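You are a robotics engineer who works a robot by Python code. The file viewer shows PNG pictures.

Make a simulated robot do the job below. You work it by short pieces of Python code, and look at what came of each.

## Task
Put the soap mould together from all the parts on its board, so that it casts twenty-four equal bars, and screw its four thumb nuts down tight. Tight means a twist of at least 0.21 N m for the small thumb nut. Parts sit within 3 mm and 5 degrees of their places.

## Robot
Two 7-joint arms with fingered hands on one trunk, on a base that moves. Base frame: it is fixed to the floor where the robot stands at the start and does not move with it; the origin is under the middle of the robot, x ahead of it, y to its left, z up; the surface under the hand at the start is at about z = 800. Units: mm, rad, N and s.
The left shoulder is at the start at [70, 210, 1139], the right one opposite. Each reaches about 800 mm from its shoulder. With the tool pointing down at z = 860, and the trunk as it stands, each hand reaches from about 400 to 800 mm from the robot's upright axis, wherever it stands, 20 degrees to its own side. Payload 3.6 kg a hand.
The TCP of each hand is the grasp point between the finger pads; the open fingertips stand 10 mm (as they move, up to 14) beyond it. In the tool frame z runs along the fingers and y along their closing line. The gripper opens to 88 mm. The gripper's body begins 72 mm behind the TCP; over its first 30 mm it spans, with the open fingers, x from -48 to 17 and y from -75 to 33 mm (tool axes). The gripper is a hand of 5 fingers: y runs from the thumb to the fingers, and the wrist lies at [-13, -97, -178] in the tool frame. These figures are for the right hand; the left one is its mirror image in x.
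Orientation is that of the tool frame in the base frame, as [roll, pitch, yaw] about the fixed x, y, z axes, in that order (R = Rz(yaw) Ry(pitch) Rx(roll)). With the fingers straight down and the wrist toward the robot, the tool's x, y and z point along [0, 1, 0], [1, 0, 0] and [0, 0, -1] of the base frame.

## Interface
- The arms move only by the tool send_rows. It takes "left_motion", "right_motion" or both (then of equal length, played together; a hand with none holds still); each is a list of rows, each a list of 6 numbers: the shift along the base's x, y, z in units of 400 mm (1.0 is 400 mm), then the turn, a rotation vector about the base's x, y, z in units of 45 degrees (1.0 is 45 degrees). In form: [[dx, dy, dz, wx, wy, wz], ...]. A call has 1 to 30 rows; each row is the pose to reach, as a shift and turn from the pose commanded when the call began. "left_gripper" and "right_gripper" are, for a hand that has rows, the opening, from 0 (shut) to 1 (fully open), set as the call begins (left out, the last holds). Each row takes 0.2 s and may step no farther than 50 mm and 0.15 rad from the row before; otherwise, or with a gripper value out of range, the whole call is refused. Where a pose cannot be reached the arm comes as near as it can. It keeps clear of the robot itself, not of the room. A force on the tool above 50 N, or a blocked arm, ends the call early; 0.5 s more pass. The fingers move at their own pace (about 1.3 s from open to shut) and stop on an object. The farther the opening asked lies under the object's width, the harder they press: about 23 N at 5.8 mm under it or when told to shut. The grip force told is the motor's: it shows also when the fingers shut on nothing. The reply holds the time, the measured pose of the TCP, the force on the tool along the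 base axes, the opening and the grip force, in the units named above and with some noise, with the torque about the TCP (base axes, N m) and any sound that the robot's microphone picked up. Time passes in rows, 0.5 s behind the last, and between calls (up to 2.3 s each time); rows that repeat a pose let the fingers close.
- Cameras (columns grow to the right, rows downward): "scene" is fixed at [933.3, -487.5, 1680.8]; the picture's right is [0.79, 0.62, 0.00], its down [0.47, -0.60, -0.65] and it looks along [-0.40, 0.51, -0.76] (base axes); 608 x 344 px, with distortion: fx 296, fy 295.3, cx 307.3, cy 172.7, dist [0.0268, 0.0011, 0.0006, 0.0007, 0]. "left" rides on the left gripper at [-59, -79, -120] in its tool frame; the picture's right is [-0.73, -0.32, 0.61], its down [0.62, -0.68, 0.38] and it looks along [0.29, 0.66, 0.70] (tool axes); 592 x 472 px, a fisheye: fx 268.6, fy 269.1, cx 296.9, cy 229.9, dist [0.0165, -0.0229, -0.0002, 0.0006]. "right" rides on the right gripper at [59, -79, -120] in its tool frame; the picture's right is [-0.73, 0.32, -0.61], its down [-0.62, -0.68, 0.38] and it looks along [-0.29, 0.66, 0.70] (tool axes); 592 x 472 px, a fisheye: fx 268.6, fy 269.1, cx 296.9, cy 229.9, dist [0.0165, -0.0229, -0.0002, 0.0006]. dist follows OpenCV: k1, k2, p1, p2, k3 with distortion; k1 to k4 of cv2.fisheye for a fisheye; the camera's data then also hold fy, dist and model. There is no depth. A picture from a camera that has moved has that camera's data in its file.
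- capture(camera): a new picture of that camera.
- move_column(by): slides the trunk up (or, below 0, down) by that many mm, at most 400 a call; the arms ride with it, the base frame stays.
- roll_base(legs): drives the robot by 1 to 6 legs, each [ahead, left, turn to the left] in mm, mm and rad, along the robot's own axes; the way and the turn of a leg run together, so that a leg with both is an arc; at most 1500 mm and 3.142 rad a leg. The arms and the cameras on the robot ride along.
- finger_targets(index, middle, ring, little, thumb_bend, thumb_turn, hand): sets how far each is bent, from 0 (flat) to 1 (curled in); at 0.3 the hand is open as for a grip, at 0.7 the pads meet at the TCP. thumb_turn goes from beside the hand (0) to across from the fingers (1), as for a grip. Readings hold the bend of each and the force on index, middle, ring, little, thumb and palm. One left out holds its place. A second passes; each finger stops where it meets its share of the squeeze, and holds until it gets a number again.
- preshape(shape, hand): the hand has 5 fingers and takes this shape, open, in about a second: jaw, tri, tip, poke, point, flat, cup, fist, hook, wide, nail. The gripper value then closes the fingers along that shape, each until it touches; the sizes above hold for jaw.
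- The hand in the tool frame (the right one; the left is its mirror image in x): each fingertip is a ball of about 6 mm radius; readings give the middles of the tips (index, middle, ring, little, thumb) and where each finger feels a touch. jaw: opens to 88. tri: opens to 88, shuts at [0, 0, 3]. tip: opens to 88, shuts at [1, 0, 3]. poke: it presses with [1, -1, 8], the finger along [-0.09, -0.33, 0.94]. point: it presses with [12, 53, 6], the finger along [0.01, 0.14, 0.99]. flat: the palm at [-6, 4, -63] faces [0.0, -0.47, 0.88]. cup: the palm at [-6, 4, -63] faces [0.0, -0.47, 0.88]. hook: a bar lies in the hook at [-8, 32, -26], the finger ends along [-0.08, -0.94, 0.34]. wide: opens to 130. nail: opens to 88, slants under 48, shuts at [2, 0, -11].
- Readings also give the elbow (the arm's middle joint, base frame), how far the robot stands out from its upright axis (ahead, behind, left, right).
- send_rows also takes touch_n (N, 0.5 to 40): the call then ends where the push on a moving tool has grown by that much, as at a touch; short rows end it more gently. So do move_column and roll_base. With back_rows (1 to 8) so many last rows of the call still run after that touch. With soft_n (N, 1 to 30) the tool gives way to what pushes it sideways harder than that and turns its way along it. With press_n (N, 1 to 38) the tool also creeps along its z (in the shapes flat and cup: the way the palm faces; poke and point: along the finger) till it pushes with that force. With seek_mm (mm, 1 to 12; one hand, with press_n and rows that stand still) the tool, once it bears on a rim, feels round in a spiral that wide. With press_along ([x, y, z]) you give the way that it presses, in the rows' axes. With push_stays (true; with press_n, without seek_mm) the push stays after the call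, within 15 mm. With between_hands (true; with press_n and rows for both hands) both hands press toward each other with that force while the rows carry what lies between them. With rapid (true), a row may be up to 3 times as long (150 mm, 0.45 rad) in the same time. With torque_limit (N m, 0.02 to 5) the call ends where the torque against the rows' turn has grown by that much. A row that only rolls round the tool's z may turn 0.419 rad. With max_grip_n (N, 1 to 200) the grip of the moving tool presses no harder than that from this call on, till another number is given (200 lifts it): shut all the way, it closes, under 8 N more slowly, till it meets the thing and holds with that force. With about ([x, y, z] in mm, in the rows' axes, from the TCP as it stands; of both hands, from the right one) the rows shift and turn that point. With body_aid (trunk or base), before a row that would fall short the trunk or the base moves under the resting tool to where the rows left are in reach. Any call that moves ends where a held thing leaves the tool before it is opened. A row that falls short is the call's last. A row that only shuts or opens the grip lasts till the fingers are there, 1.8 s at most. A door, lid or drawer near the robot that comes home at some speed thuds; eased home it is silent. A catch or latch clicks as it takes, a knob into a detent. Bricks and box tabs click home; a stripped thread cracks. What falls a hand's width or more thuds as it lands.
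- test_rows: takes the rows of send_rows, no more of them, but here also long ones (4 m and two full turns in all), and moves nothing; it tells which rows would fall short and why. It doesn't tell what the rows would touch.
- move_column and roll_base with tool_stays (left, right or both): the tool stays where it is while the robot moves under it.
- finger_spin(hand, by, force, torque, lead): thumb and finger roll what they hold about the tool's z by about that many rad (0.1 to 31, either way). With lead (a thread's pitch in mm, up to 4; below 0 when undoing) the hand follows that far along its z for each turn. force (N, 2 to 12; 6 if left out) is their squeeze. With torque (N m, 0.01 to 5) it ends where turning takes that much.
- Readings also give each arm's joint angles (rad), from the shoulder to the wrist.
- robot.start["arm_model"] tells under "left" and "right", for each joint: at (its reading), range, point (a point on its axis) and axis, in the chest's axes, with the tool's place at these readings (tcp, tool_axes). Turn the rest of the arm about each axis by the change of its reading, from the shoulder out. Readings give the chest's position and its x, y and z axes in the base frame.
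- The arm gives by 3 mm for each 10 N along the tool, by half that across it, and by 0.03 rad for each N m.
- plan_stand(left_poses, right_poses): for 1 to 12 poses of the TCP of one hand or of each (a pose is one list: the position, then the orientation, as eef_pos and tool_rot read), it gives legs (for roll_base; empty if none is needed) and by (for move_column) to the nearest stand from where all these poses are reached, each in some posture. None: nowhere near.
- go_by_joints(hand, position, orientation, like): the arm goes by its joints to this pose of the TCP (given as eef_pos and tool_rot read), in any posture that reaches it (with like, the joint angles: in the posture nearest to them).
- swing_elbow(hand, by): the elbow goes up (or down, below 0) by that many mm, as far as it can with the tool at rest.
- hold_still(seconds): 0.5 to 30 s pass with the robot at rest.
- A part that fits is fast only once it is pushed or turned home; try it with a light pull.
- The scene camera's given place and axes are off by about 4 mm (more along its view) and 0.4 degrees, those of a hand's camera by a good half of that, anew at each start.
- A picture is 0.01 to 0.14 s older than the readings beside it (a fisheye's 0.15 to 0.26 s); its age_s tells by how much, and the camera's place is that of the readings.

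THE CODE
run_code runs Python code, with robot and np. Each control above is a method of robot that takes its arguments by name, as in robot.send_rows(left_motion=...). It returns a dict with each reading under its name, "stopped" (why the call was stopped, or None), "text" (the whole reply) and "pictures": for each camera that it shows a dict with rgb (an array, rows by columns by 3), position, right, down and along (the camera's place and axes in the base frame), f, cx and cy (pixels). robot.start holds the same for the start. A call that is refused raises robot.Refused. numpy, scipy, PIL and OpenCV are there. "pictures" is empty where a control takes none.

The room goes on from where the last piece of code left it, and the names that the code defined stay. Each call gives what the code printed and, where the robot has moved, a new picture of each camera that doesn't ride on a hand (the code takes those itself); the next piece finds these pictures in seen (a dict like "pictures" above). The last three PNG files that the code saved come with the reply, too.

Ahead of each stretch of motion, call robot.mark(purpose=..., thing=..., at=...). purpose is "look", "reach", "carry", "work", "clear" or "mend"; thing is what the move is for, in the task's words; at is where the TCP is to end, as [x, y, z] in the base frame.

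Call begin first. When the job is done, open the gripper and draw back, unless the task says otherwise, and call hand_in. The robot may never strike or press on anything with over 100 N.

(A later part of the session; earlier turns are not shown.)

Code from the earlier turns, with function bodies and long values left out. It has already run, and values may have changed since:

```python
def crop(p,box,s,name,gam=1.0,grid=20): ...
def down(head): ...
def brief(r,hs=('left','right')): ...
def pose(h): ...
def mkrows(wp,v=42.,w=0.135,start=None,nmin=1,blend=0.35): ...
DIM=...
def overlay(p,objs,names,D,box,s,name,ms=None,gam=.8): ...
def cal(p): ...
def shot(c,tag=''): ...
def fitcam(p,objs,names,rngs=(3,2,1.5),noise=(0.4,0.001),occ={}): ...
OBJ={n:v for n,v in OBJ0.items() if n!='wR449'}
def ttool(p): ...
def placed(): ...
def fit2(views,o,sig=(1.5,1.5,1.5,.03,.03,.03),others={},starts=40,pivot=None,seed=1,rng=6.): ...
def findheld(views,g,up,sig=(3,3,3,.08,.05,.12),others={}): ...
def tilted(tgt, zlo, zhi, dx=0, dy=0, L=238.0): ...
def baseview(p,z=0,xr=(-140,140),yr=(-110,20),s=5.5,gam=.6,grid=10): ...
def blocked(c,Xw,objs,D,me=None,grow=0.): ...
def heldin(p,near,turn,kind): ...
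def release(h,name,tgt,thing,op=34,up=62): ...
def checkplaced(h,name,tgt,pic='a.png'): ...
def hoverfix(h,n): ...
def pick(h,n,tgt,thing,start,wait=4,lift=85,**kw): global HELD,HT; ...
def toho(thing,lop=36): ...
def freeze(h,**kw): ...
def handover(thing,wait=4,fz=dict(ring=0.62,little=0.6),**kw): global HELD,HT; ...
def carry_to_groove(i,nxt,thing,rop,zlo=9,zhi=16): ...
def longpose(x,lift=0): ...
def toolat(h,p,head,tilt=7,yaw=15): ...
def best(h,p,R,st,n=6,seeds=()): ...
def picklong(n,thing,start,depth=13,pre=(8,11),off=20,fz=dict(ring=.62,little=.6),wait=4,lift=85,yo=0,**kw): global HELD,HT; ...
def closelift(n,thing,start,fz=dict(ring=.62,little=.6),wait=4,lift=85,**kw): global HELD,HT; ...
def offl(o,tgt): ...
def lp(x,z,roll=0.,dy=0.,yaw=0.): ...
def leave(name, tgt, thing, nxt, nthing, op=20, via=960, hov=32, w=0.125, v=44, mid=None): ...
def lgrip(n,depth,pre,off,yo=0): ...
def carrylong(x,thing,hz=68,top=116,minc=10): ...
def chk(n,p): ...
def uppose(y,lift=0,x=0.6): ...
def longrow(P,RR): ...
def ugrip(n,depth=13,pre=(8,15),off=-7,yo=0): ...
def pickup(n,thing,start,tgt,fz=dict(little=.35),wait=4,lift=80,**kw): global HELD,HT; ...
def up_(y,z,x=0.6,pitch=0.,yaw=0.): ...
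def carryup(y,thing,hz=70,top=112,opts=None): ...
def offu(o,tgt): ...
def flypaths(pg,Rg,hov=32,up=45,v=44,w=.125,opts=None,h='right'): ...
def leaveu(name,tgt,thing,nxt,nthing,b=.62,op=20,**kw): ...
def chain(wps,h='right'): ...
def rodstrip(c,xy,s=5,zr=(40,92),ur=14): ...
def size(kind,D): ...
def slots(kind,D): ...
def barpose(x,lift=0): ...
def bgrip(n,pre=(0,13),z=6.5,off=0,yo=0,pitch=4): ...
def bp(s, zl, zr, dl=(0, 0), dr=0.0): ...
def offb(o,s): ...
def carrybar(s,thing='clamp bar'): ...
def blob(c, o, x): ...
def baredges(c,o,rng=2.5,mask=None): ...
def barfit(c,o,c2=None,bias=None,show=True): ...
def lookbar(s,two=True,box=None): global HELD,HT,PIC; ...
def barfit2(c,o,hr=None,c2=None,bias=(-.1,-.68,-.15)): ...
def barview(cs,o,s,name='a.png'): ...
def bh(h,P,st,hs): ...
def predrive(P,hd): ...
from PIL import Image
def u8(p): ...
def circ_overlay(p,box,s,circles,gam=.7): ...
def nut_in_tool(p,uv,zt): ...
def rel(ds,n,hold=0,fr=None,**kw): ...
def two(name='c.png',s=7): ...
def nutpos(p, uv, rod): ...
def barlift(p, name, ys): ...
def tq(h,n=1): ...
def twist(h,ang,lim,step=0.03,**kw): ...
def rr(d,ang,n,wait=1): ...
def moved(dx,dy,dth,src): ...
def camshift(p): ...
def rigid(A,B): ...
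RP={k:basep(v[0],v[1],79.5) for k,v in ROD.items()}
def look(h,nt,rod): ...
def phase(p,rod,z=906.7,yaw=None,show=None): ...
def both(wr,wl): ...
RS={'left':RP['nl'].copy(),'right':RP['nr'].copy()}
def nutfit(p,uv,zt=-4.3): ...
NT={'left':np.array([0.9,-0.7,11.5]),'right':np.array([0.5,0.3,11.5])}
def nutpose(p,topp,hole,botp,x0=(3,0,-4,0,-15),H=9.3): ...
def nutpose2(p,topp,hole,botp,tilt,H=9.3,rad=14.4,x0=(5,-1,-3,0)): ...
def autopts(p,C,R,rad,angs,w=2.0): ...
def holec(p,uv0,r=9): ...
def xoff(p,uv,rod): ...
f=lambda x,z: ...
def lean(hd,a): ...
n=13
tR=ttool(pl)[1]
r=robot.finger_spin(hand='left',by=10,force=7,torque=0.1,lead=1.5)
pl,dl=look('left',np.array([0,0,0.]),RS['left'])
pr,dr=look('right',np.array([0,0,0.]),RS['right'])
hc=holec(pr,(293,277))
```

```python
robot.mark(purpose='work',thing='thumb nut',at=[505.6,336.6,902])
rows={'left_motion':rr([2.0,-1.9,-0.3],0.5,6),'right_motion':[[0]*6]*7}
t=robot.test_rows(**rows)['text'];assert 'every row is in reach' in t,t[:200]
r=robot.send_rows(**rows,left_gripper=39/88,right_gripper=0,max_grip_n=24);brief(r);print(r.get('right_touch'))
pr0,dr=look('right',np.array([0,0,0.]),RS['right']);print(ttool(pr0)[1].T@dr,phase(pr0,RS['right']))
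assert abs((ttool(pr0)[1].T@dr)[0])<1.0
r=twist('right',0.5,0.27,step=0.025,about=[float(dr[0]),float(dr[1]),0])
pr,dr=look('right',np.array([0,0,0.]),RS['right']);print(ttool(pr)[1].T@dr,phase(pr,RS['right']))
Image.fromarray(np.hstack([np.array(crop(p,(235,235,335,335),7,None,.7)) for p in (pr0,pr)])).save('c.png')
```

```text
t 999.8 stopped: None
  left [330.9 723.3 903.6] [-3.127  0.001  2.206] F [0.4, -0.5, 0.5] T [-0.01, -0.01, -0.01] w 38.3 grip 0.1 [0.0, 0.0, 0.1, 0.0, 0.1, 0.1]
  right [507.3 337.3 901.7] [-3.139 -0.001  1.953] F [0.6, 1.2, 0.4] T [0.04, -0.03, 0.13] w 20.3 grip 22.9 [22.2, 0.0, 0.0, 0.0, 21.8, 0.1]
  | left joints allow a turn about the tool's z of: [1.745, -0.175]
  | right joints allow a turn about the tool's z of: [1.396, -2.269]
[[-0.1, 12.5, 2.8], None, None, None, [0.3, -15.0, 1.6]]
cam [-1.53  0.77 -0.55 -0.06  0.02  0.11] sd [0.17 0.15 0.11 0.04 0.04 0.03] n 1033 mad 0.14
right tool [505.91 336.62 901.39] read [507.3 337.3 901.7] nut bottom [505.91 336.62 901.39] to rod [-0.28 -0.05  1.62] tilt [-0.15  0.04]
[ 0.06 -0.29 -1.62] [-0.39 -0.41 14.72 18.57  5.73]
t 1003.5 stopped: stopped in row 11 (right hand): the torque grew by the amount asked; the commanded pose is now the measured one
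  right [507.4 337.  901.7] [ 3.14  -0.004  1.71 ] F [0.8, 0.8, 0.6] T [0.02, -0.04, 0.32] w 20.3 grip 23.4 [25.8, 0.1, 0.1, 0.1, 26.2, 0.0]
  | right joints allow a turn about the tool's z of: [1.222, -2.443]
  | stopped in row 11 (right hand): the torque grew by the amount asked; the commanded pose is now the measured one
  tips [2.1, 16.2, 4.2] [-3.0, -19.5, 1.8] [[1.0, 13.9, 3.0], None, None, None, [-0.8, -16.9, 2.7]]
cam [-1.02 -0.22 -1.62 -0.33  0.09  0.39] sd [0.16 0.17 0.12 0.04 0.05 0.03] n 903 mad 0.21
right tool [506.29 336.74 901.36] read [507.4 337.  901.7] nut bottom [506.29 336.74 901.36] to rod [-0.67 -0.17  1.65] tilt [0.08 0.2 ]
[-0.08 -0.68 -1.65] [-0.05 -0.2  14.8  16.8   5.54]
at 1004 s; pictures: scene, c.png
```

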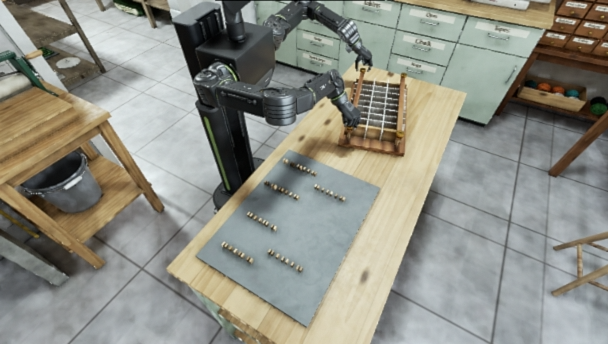

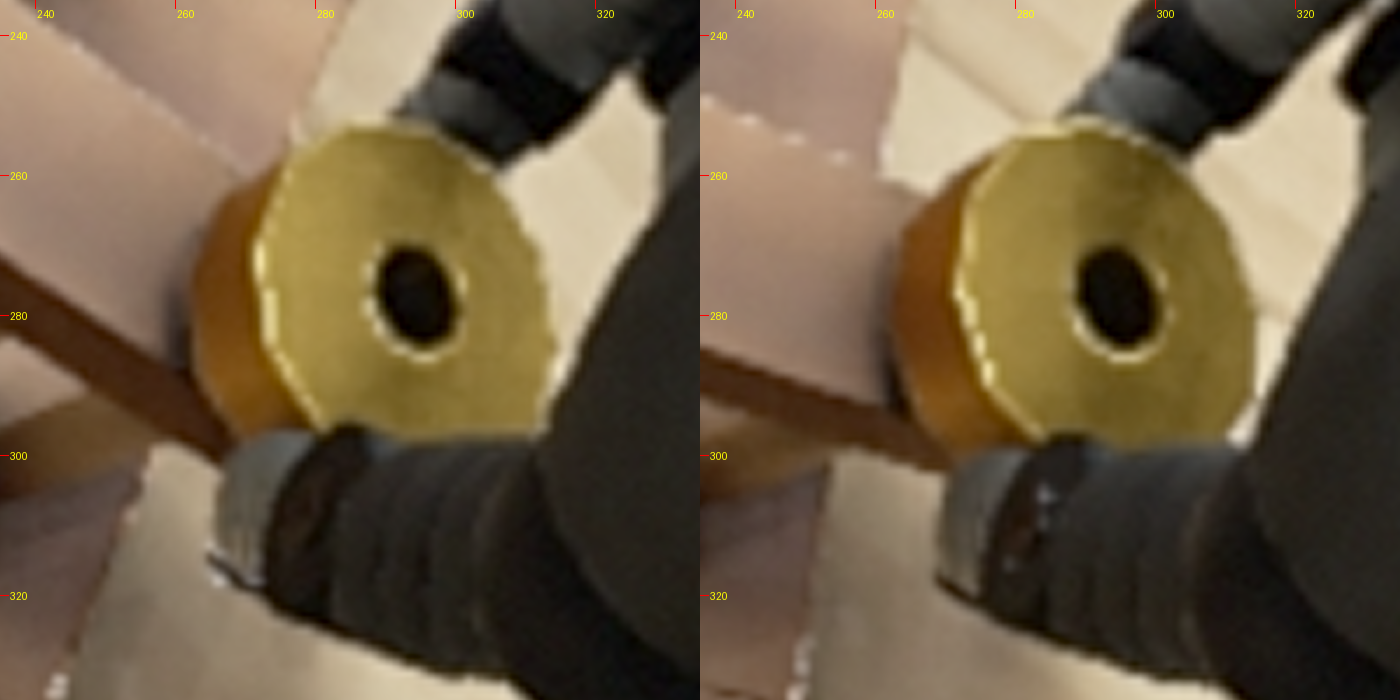

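```python
pl,dl=look('left',np.array([0,0,0.]),RS['left']);e=ttool(pl)[1].T@dl;print(e)
robot.mark(purpose='work',thing='thumb nut',at=[330.8,722.8,902])
r=robot.send_rows(right_motion=[[0]*6],right_gripper=46/88);brief(r,['right'])
r=rel({'left':np.r_[dl[:2]*(np.linalg.norm(dl[:2])>.7),0]},1,left_gripper=0,max_grip_n=24,hold=6);print(r.get('left_touch'))
pl0,dl=look('left',np.array([0,0,0.]),RS['left']);e=ttool(pl0)[1].T@dl;print(e)
assert abs(e[0])<1.3
r=twist('left',0.5,0.25,step=0.025,about=[float(dl[0]),float(dl[1]),0])
pl,dl=look('left',np.array([0,0,0.]),RS['left']);print(ttool(pl)[1].T@dl)
Image.fromarray(np.hstack([np.array(crop(p,(265,235,365,335),7,None,.6)) for p in (pl0,pl)])).save('c.png')
```

```text
cam [ 0.55  0.28 -0.01  0.02 -0.09  0.05] sd [0.17 0.18 0.12 0.04 0.04 0.03] n 985 mad 0.22
left tool [331.2  722.82 901.92] read [331.4 722.8 904. ] nut bottom [331.2  722.82 901.92] to rod [-0.36 -0.06  1.11] tilt [-0.59 -0.4 ]
[ 0.16 -0.34 -1.11]
t 1005.2 stopped: None
  right [508.1 335.8 902.2] [ 3.139 -0.003  1.699] F [0.2, 0.0, -0.1] T [0.01, -0.02, -0.01] w 45.8 grip 0.1 [0.0, 0.0, 0.0, 0.1, 0.1, 0.1]
  | right joints allow a turn about the tool's z of: [1.222, -2.443]
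t 1007.6 stopped: None
  left [331.4 723.4 903.1] [-3.127  0.001  2.206] F [-0.2, 0.5, 0.3] T [0.01, 0.02, -0.01] w 19.8 grip 23.0 [21.5, 0.0, 0.0, 0.0, 21.5, 0.1]
  | left joints allow a turn about the tool's z of: [1.745, -0.349]
[[-0.6, 14.1, 2.7], None, None, None, [0.1, -14.1, 1.6]]
cam [ 0.67  0.26 -0.37  0.02 -0.1   0.06] sd [0.17 0.18 0.12 0.04 0.04 0.03] n 992 mad 0.22
left tool [331.16 722.72 901.93] read [331.4 723.4 903.1] nut bottom [331.16 722.72 901.93] to rod [-0.32  0.04  1.1 ] tilt [-0.59 -0.39]
[ 0.22 -0.25 -1.1 ]
t 1013.7 stopped: stopped in row 20 (left hand): the torque grew by the amount asked; the commanded pose is now the measured one
  left [331.3 723.3 903.2] [-3.128  0.002  1.726] F [1.2, -2.7, -0.5] T [0.03, -0.06, 0.25] w 19.3 grip 23.1 [23.9, 0.0, 0.0, 0.0, 24.1, 0.0]
  | left joints allow a turn about the tool's z of: [1.222, -0.698]
  | stopped in row 20 (left hand): the torque grew by the amount asked; the commanded pose is now the measured one
  tips [0.2, 16.0, 2.7] [0.4, -17.3, 1.6] [[-0.1, 13.8, 2.6], None, None, None, [0.1, -13.4, 2.1]]
cam [ 1.43 -0.2   0.19  0.04  0.08  0.33] sd [0.19 0.16 0.14 0.04 0.04 0.02] n 1248 mad 0.30
left tool [330.47 722.99 902.36] read [331.3 723.3 903.2] nut bottom [330.47 722.99 902.36] to rod [ 0.37 -0.23  0.67] tilt [-0.75 -0.1 ]
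[-0.28  0.32 -0.67]
at 1014 s; pictures: scene, c.png
```

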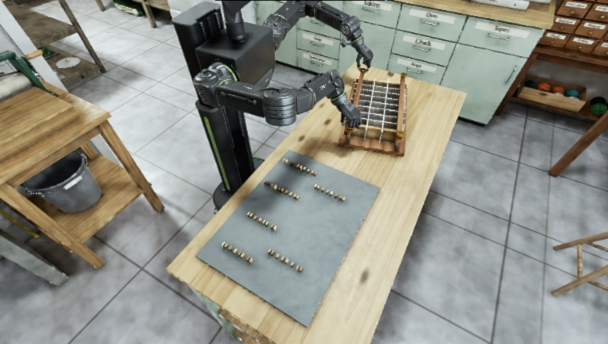

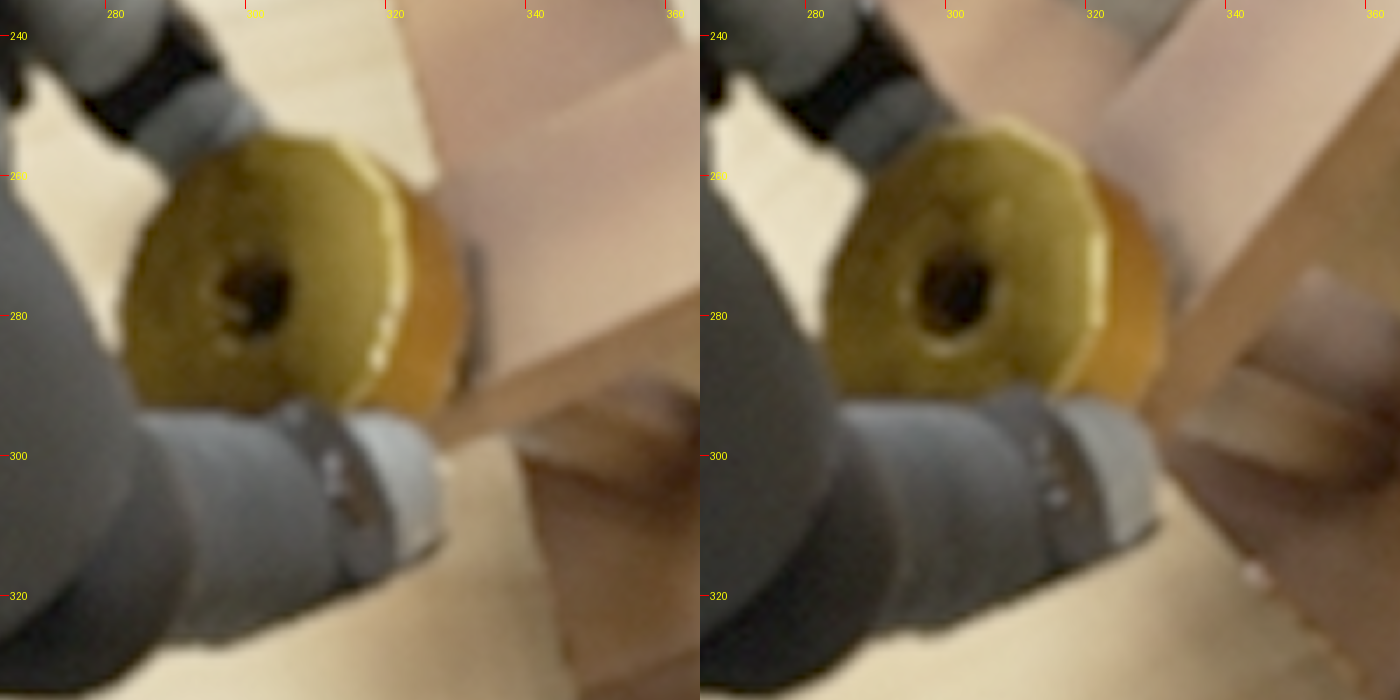

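```python
n=13;ang=0.32
rows=[[float(0.3/400*min(1,(i+1)/4)),float(-0.6/400*min(1,(i+1)/4)),0,0,0,float(-ang*(i+1)/n/(np.pi/4))] for i in range(n)]
t=robot.test_rows(left_motion=rows)['text'];assert 'every row is in reach' in t
r=robot.send_rows(left_motion=rows,torque_limit=0.1);brief(r,['left']);print(r.get('left_touch'))
pl0=pl;pl,dl=look('left',np.array([0,0,0.]),RS['left']);print(ttool(pl)[1].T@dl)
Image.fromarray(np.hstack([np.array(crop(p,(265,235,365,335),7,None,.6)) for p in (pl0,pl)])).save('c.png')
```

```text
t 1016.7 stopped: None
  left [331.6 723.1 903.1] [-3.13   0.002  1.407] F [0.0, 0.0, 0.4] T [0.01, 0.01, 0.32] w 19.3 grip 23.0 [23.2, 0.0, 0.0, 0.0, 24.1, 0.1]
  | left joints allow a turn about the tool's z of: [0.873, -1.047]
[[0.4, 13.6, 2.9], None, None, None, [0.9, -13.8, 2.4]]
cam [ 1.98  0.47  0.15 -0.12 -0.07 -0.03] sd [0.2  0.15 0.19 0.04 0.04 0.02] n 1433 mad 0.34
left tool [330.78 723.14 902.28] read [331.6 723.1 903.1] nut bottom [330.78 723.14 902.28] to rod [ 0.06 -0.38  0.74] tilt [-0.67 -0.04]
[-0.37  0.11 -0.74]
at 1017 s; pictures: scene, c.png
```

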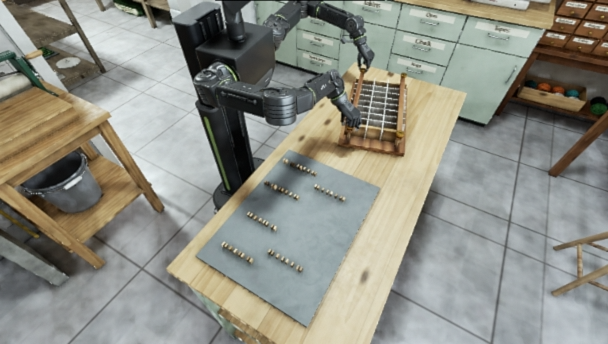

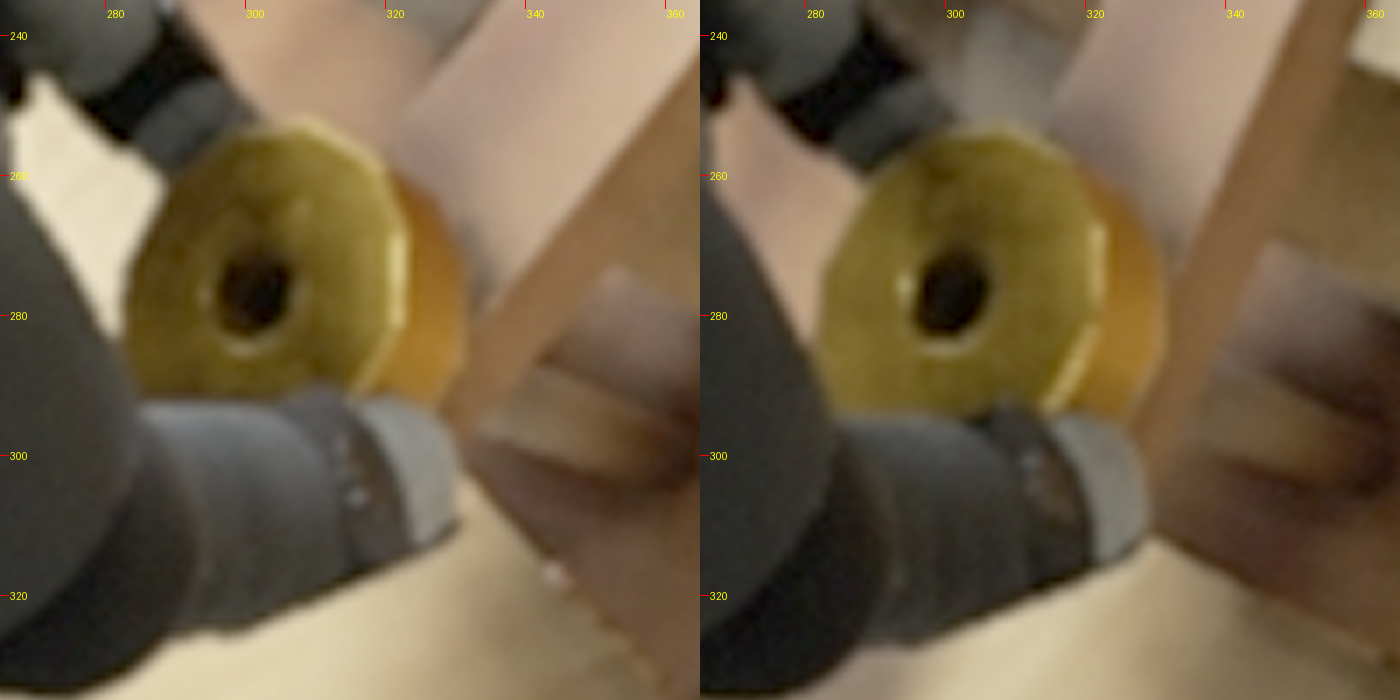

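```python
p1,R1=pose('right');p2,R2=pose('left')
E1=np.array([480,250,1020.]);E2=np.array([320,740,1020.])
for hr,hl in ((30,15),(20,10),(15,5)):
    wp={'right':[(p1+[0,0,45],R1),(E1,down(hr))],'left':[(p2+[0,0,45],R2),(E2,down(hl))]}
    rows=mkrows(wp,v=30,blend=.3)
    for k in rows: rows[k]=[[0]*6]*3+rows[k]+[rows[k][-1]]*2
    t=robot.test_rows(**rows)['text'];print(t[:120])
    if 'every row is in reach' in t: break
assert 'every row is in reach' in t
robot.mark(purpose='clear',thing='soap mould',at=[480,250,1020])
r=robot.send_rows(**rows,left_gripper=1,right_gripper=1,max_grip_n=200);brief(r)
pl=shot('left');pr=shot('right');ps=shot('scene')
for p in (pl,pr): fitcam(p,OBJ,placed(),noise=(1.5,.002))
crop(pl,(240,0,592,400),3,'l.png',.75,50);crop(pr,(0,0,352,400),3,'r.png',.75,50);crop(ps,(320,50,430,165),9,'s.png',.8,20)
```

```text
every row is in reach
left fingertips at the last pose, as now bent (base frame): [[335.0, 744.0, 1017.0], [316.0, 746.0
t 1024.1 stopped: None
  left [ 320.2  741.  1020.5] [3.141 0.    1.825] F [0.1, -0.1, 0.0] T [-0.03, 0.02, -0.05] w 75.9 grip 0.0 [0.0, 0.1, 0.0, 0.1, 0.0, 0.1]
  right [ 480.6  250.6 1019.3] [-3.138  0.     2.096] F [0.6, -1.2, 0.9] T [0.0, 0.0, -0.03] w 78.0 grip 0.1 [0.1, 0.0, 0.1, 0.0, 0.0, 0.0]
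  | left joints allow a turn about the tool's z of: [0.698, -0.349]
  | right joints allow a turn about the tool's z of: [1.745, -2.094]
cam [ 4.25  0.73 -0.92  0.26 -0.28 -0.02] sd [0.26 0.26 0.21 0.04 0.05 0.02] n 1870 mad 0.36
cam [-2.05  2.69 -1.54 -0.15  0.17  0.13] sd [0.32 0.27 0.25 0.04 0.05 0.03] n 1680 mad 0.14
at 1025 s; pictures: scene, l.png, r.png, s.png
```

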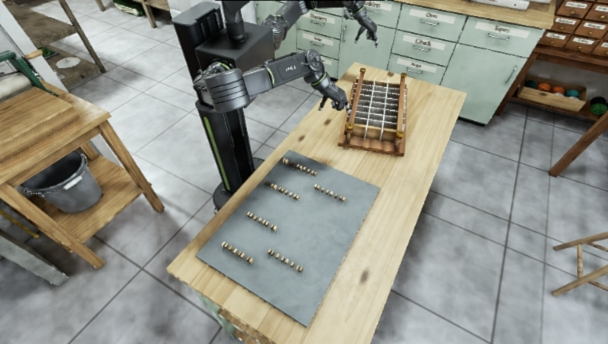

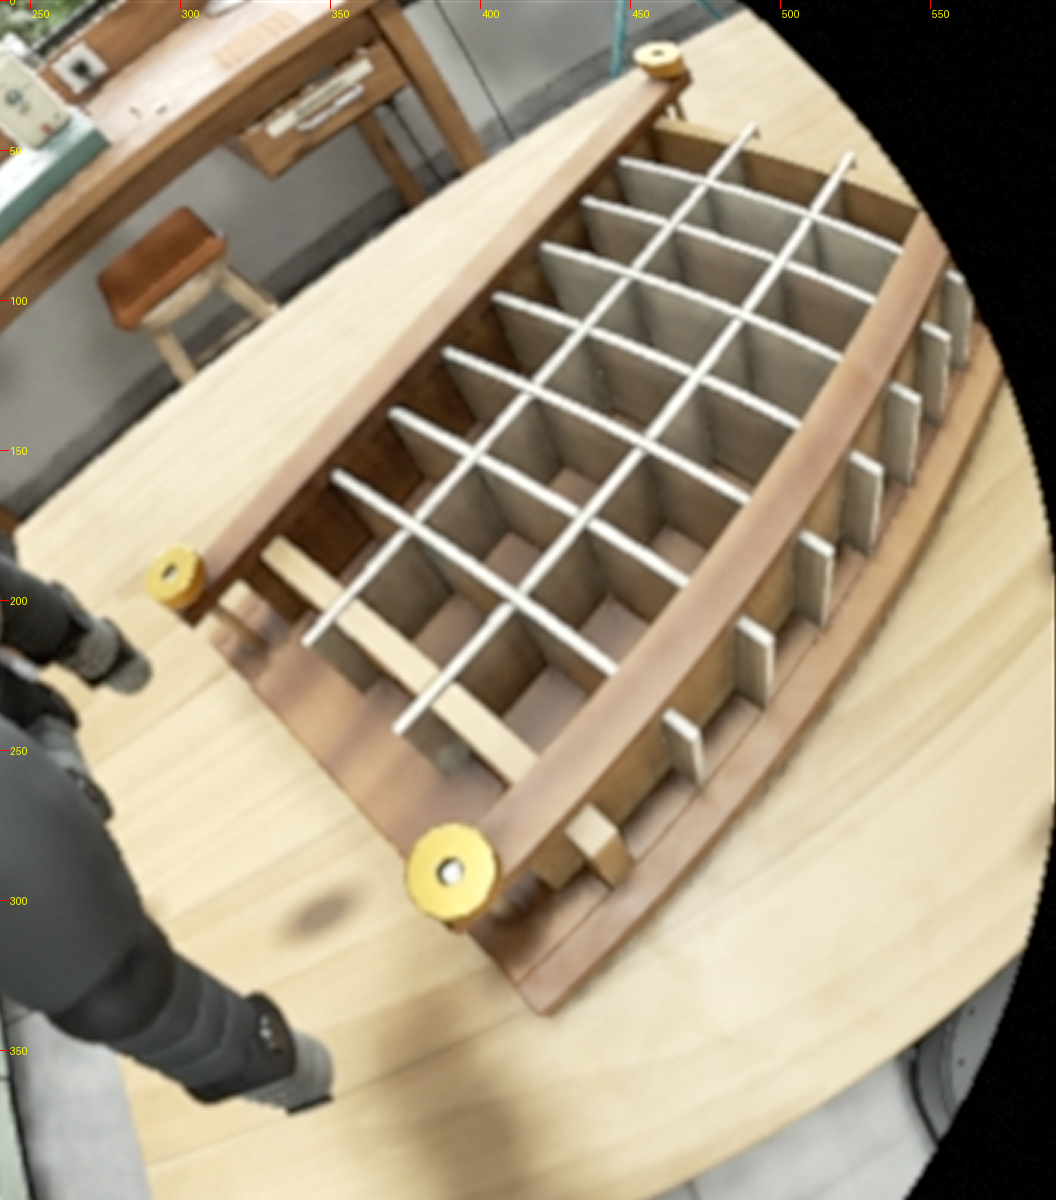

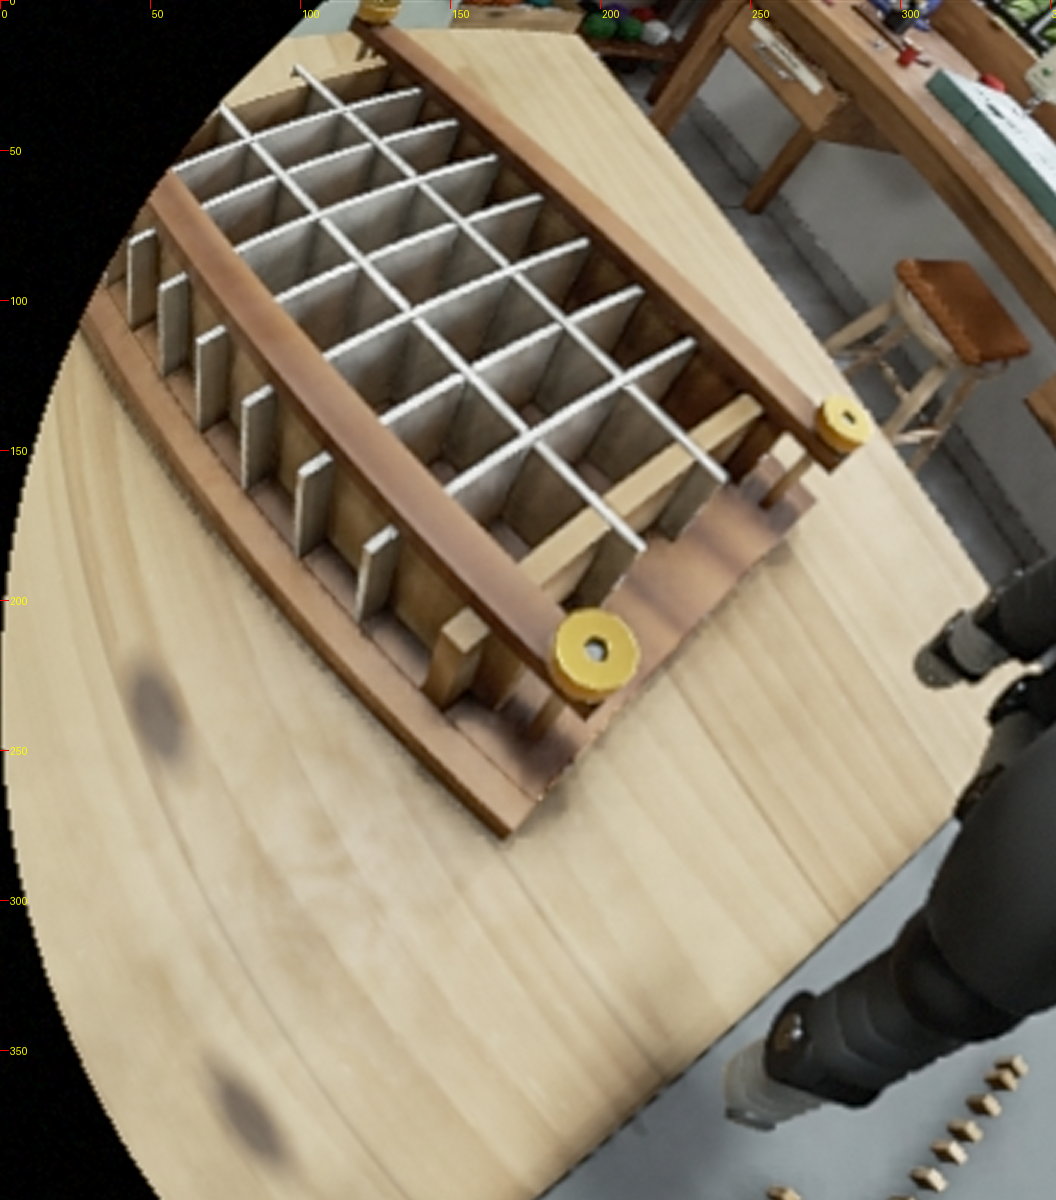

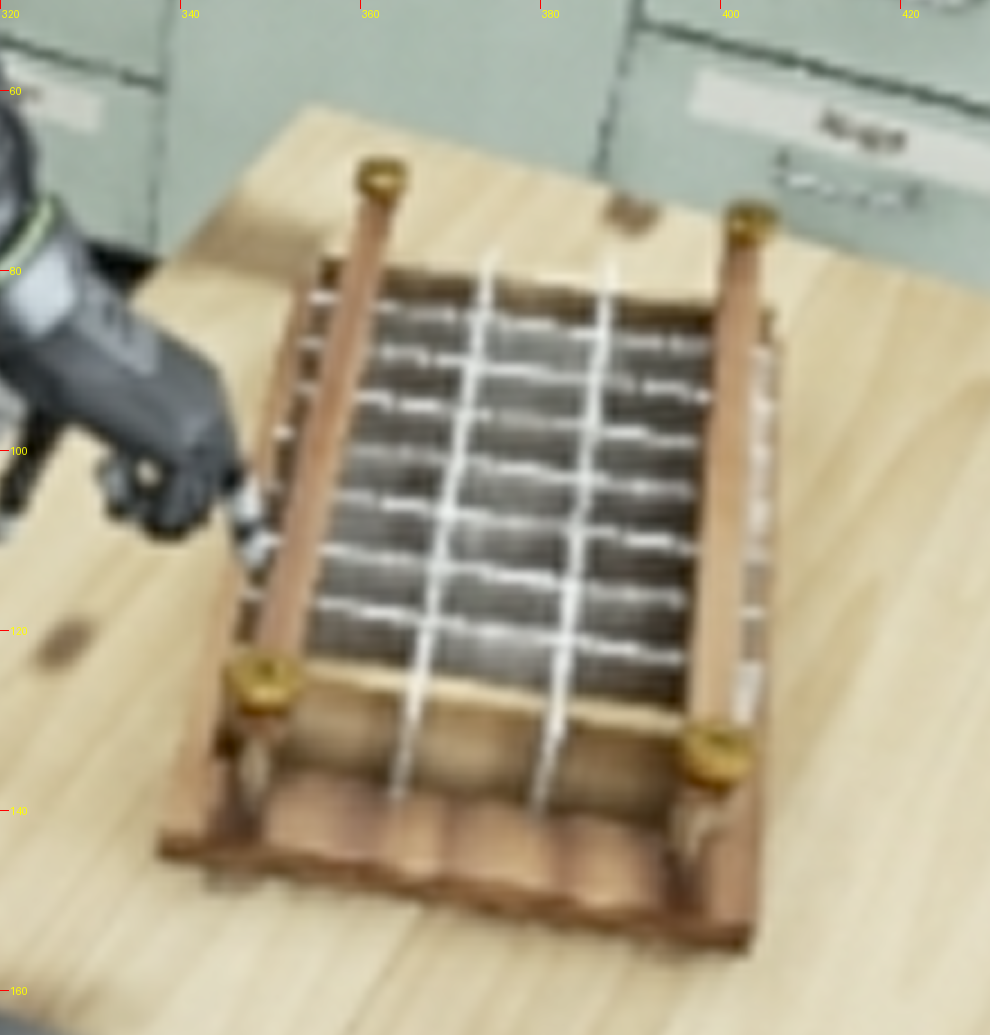

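```python
overlay(cal(pl),OBJ,placed(),DIM,(270,0,592,350),3.3,'l.png');overlay(cal(pr),OBJ,placed(),DIM,(20,0,310,290),3.7,'r.png')
for p,L in ((pl,(('nl',(390.7,290.8)),('fl',(296.8,190.8)),('fr',(459.5,17.7)))),(pr,(('nr',(198.7,216.8)),('fr',(283,138.6))))):
    for k,uv in L: print(k,nutpos(p,uv,RP[k]))
```

```text
nl (np.float64(901.1869379883), array([ 0.16, -0.2 ]))
fl (np.float64(904.7177386749239), array([-0.06,  0.11]))
fr (np.float64(906.4747706255539), array([-0.55, -0.97]))
nr (np.float64(905.2196236997231), array([ 0.44, -0.73]))
fr (np.float64(907.1709252295637), array([-0.  ,  0.01]))
at 1025 s; pictures: l.png, r.png
```

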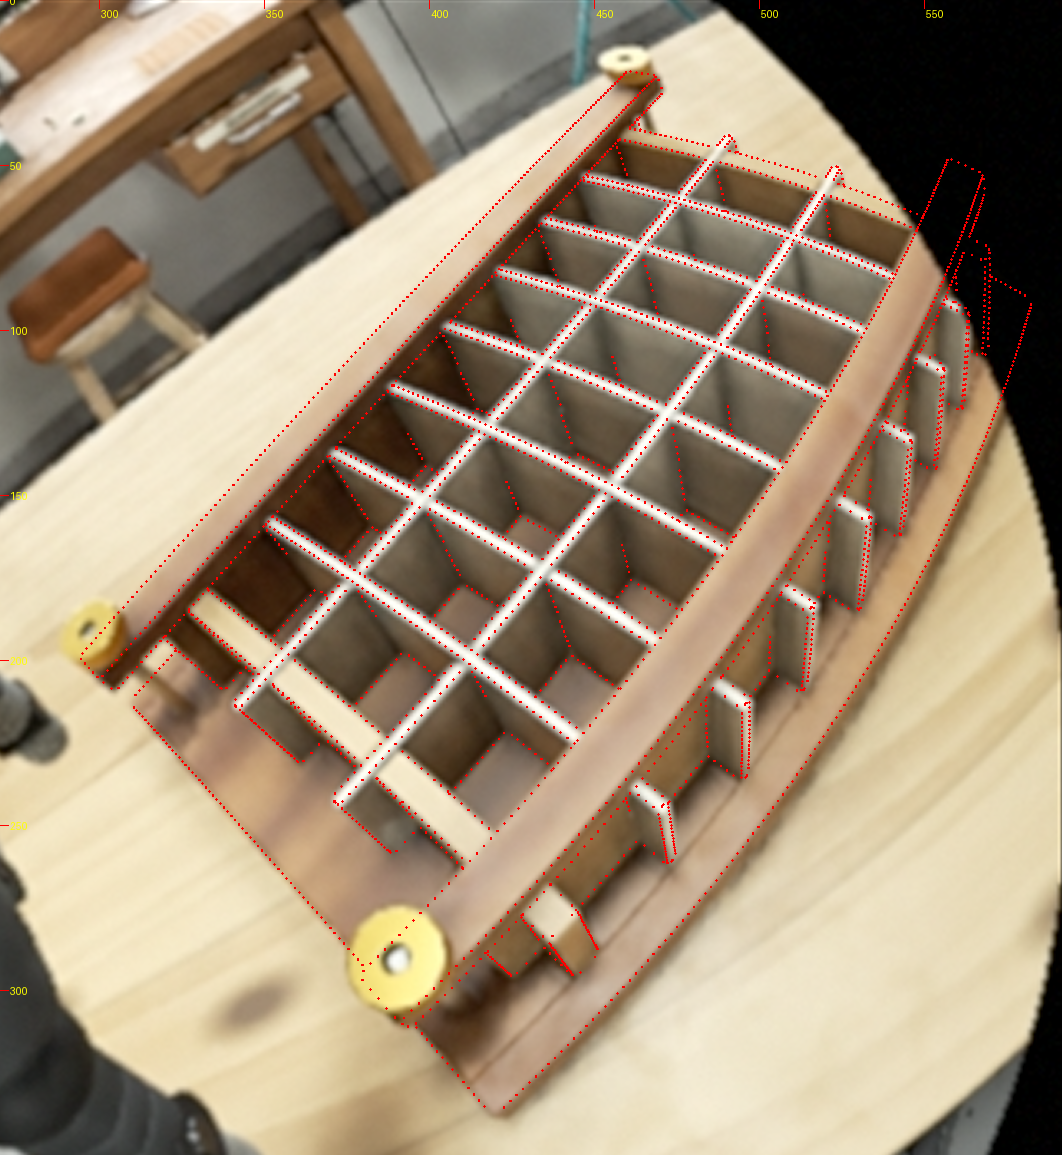

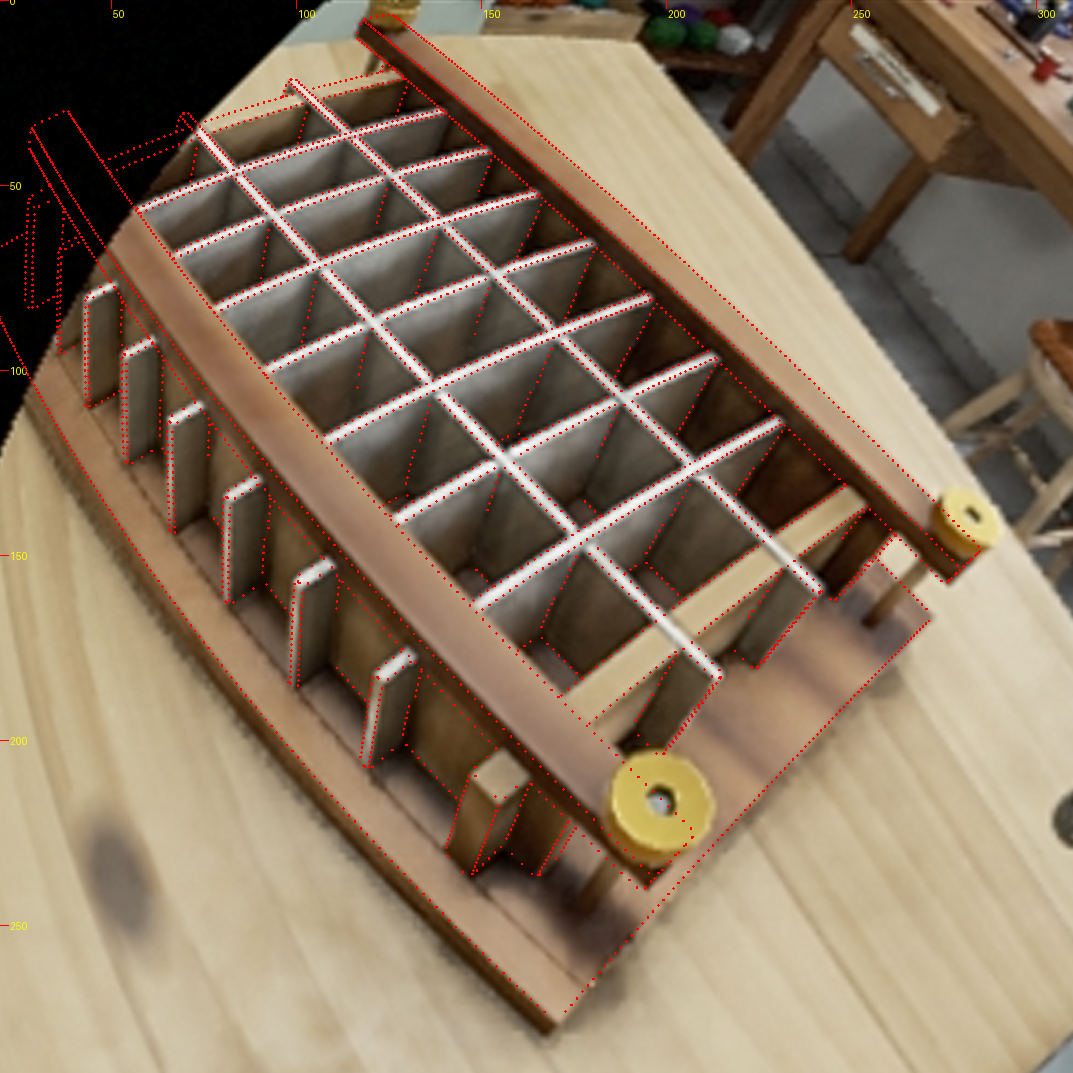

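Request:
hand_in()

```text
Handed in.
```

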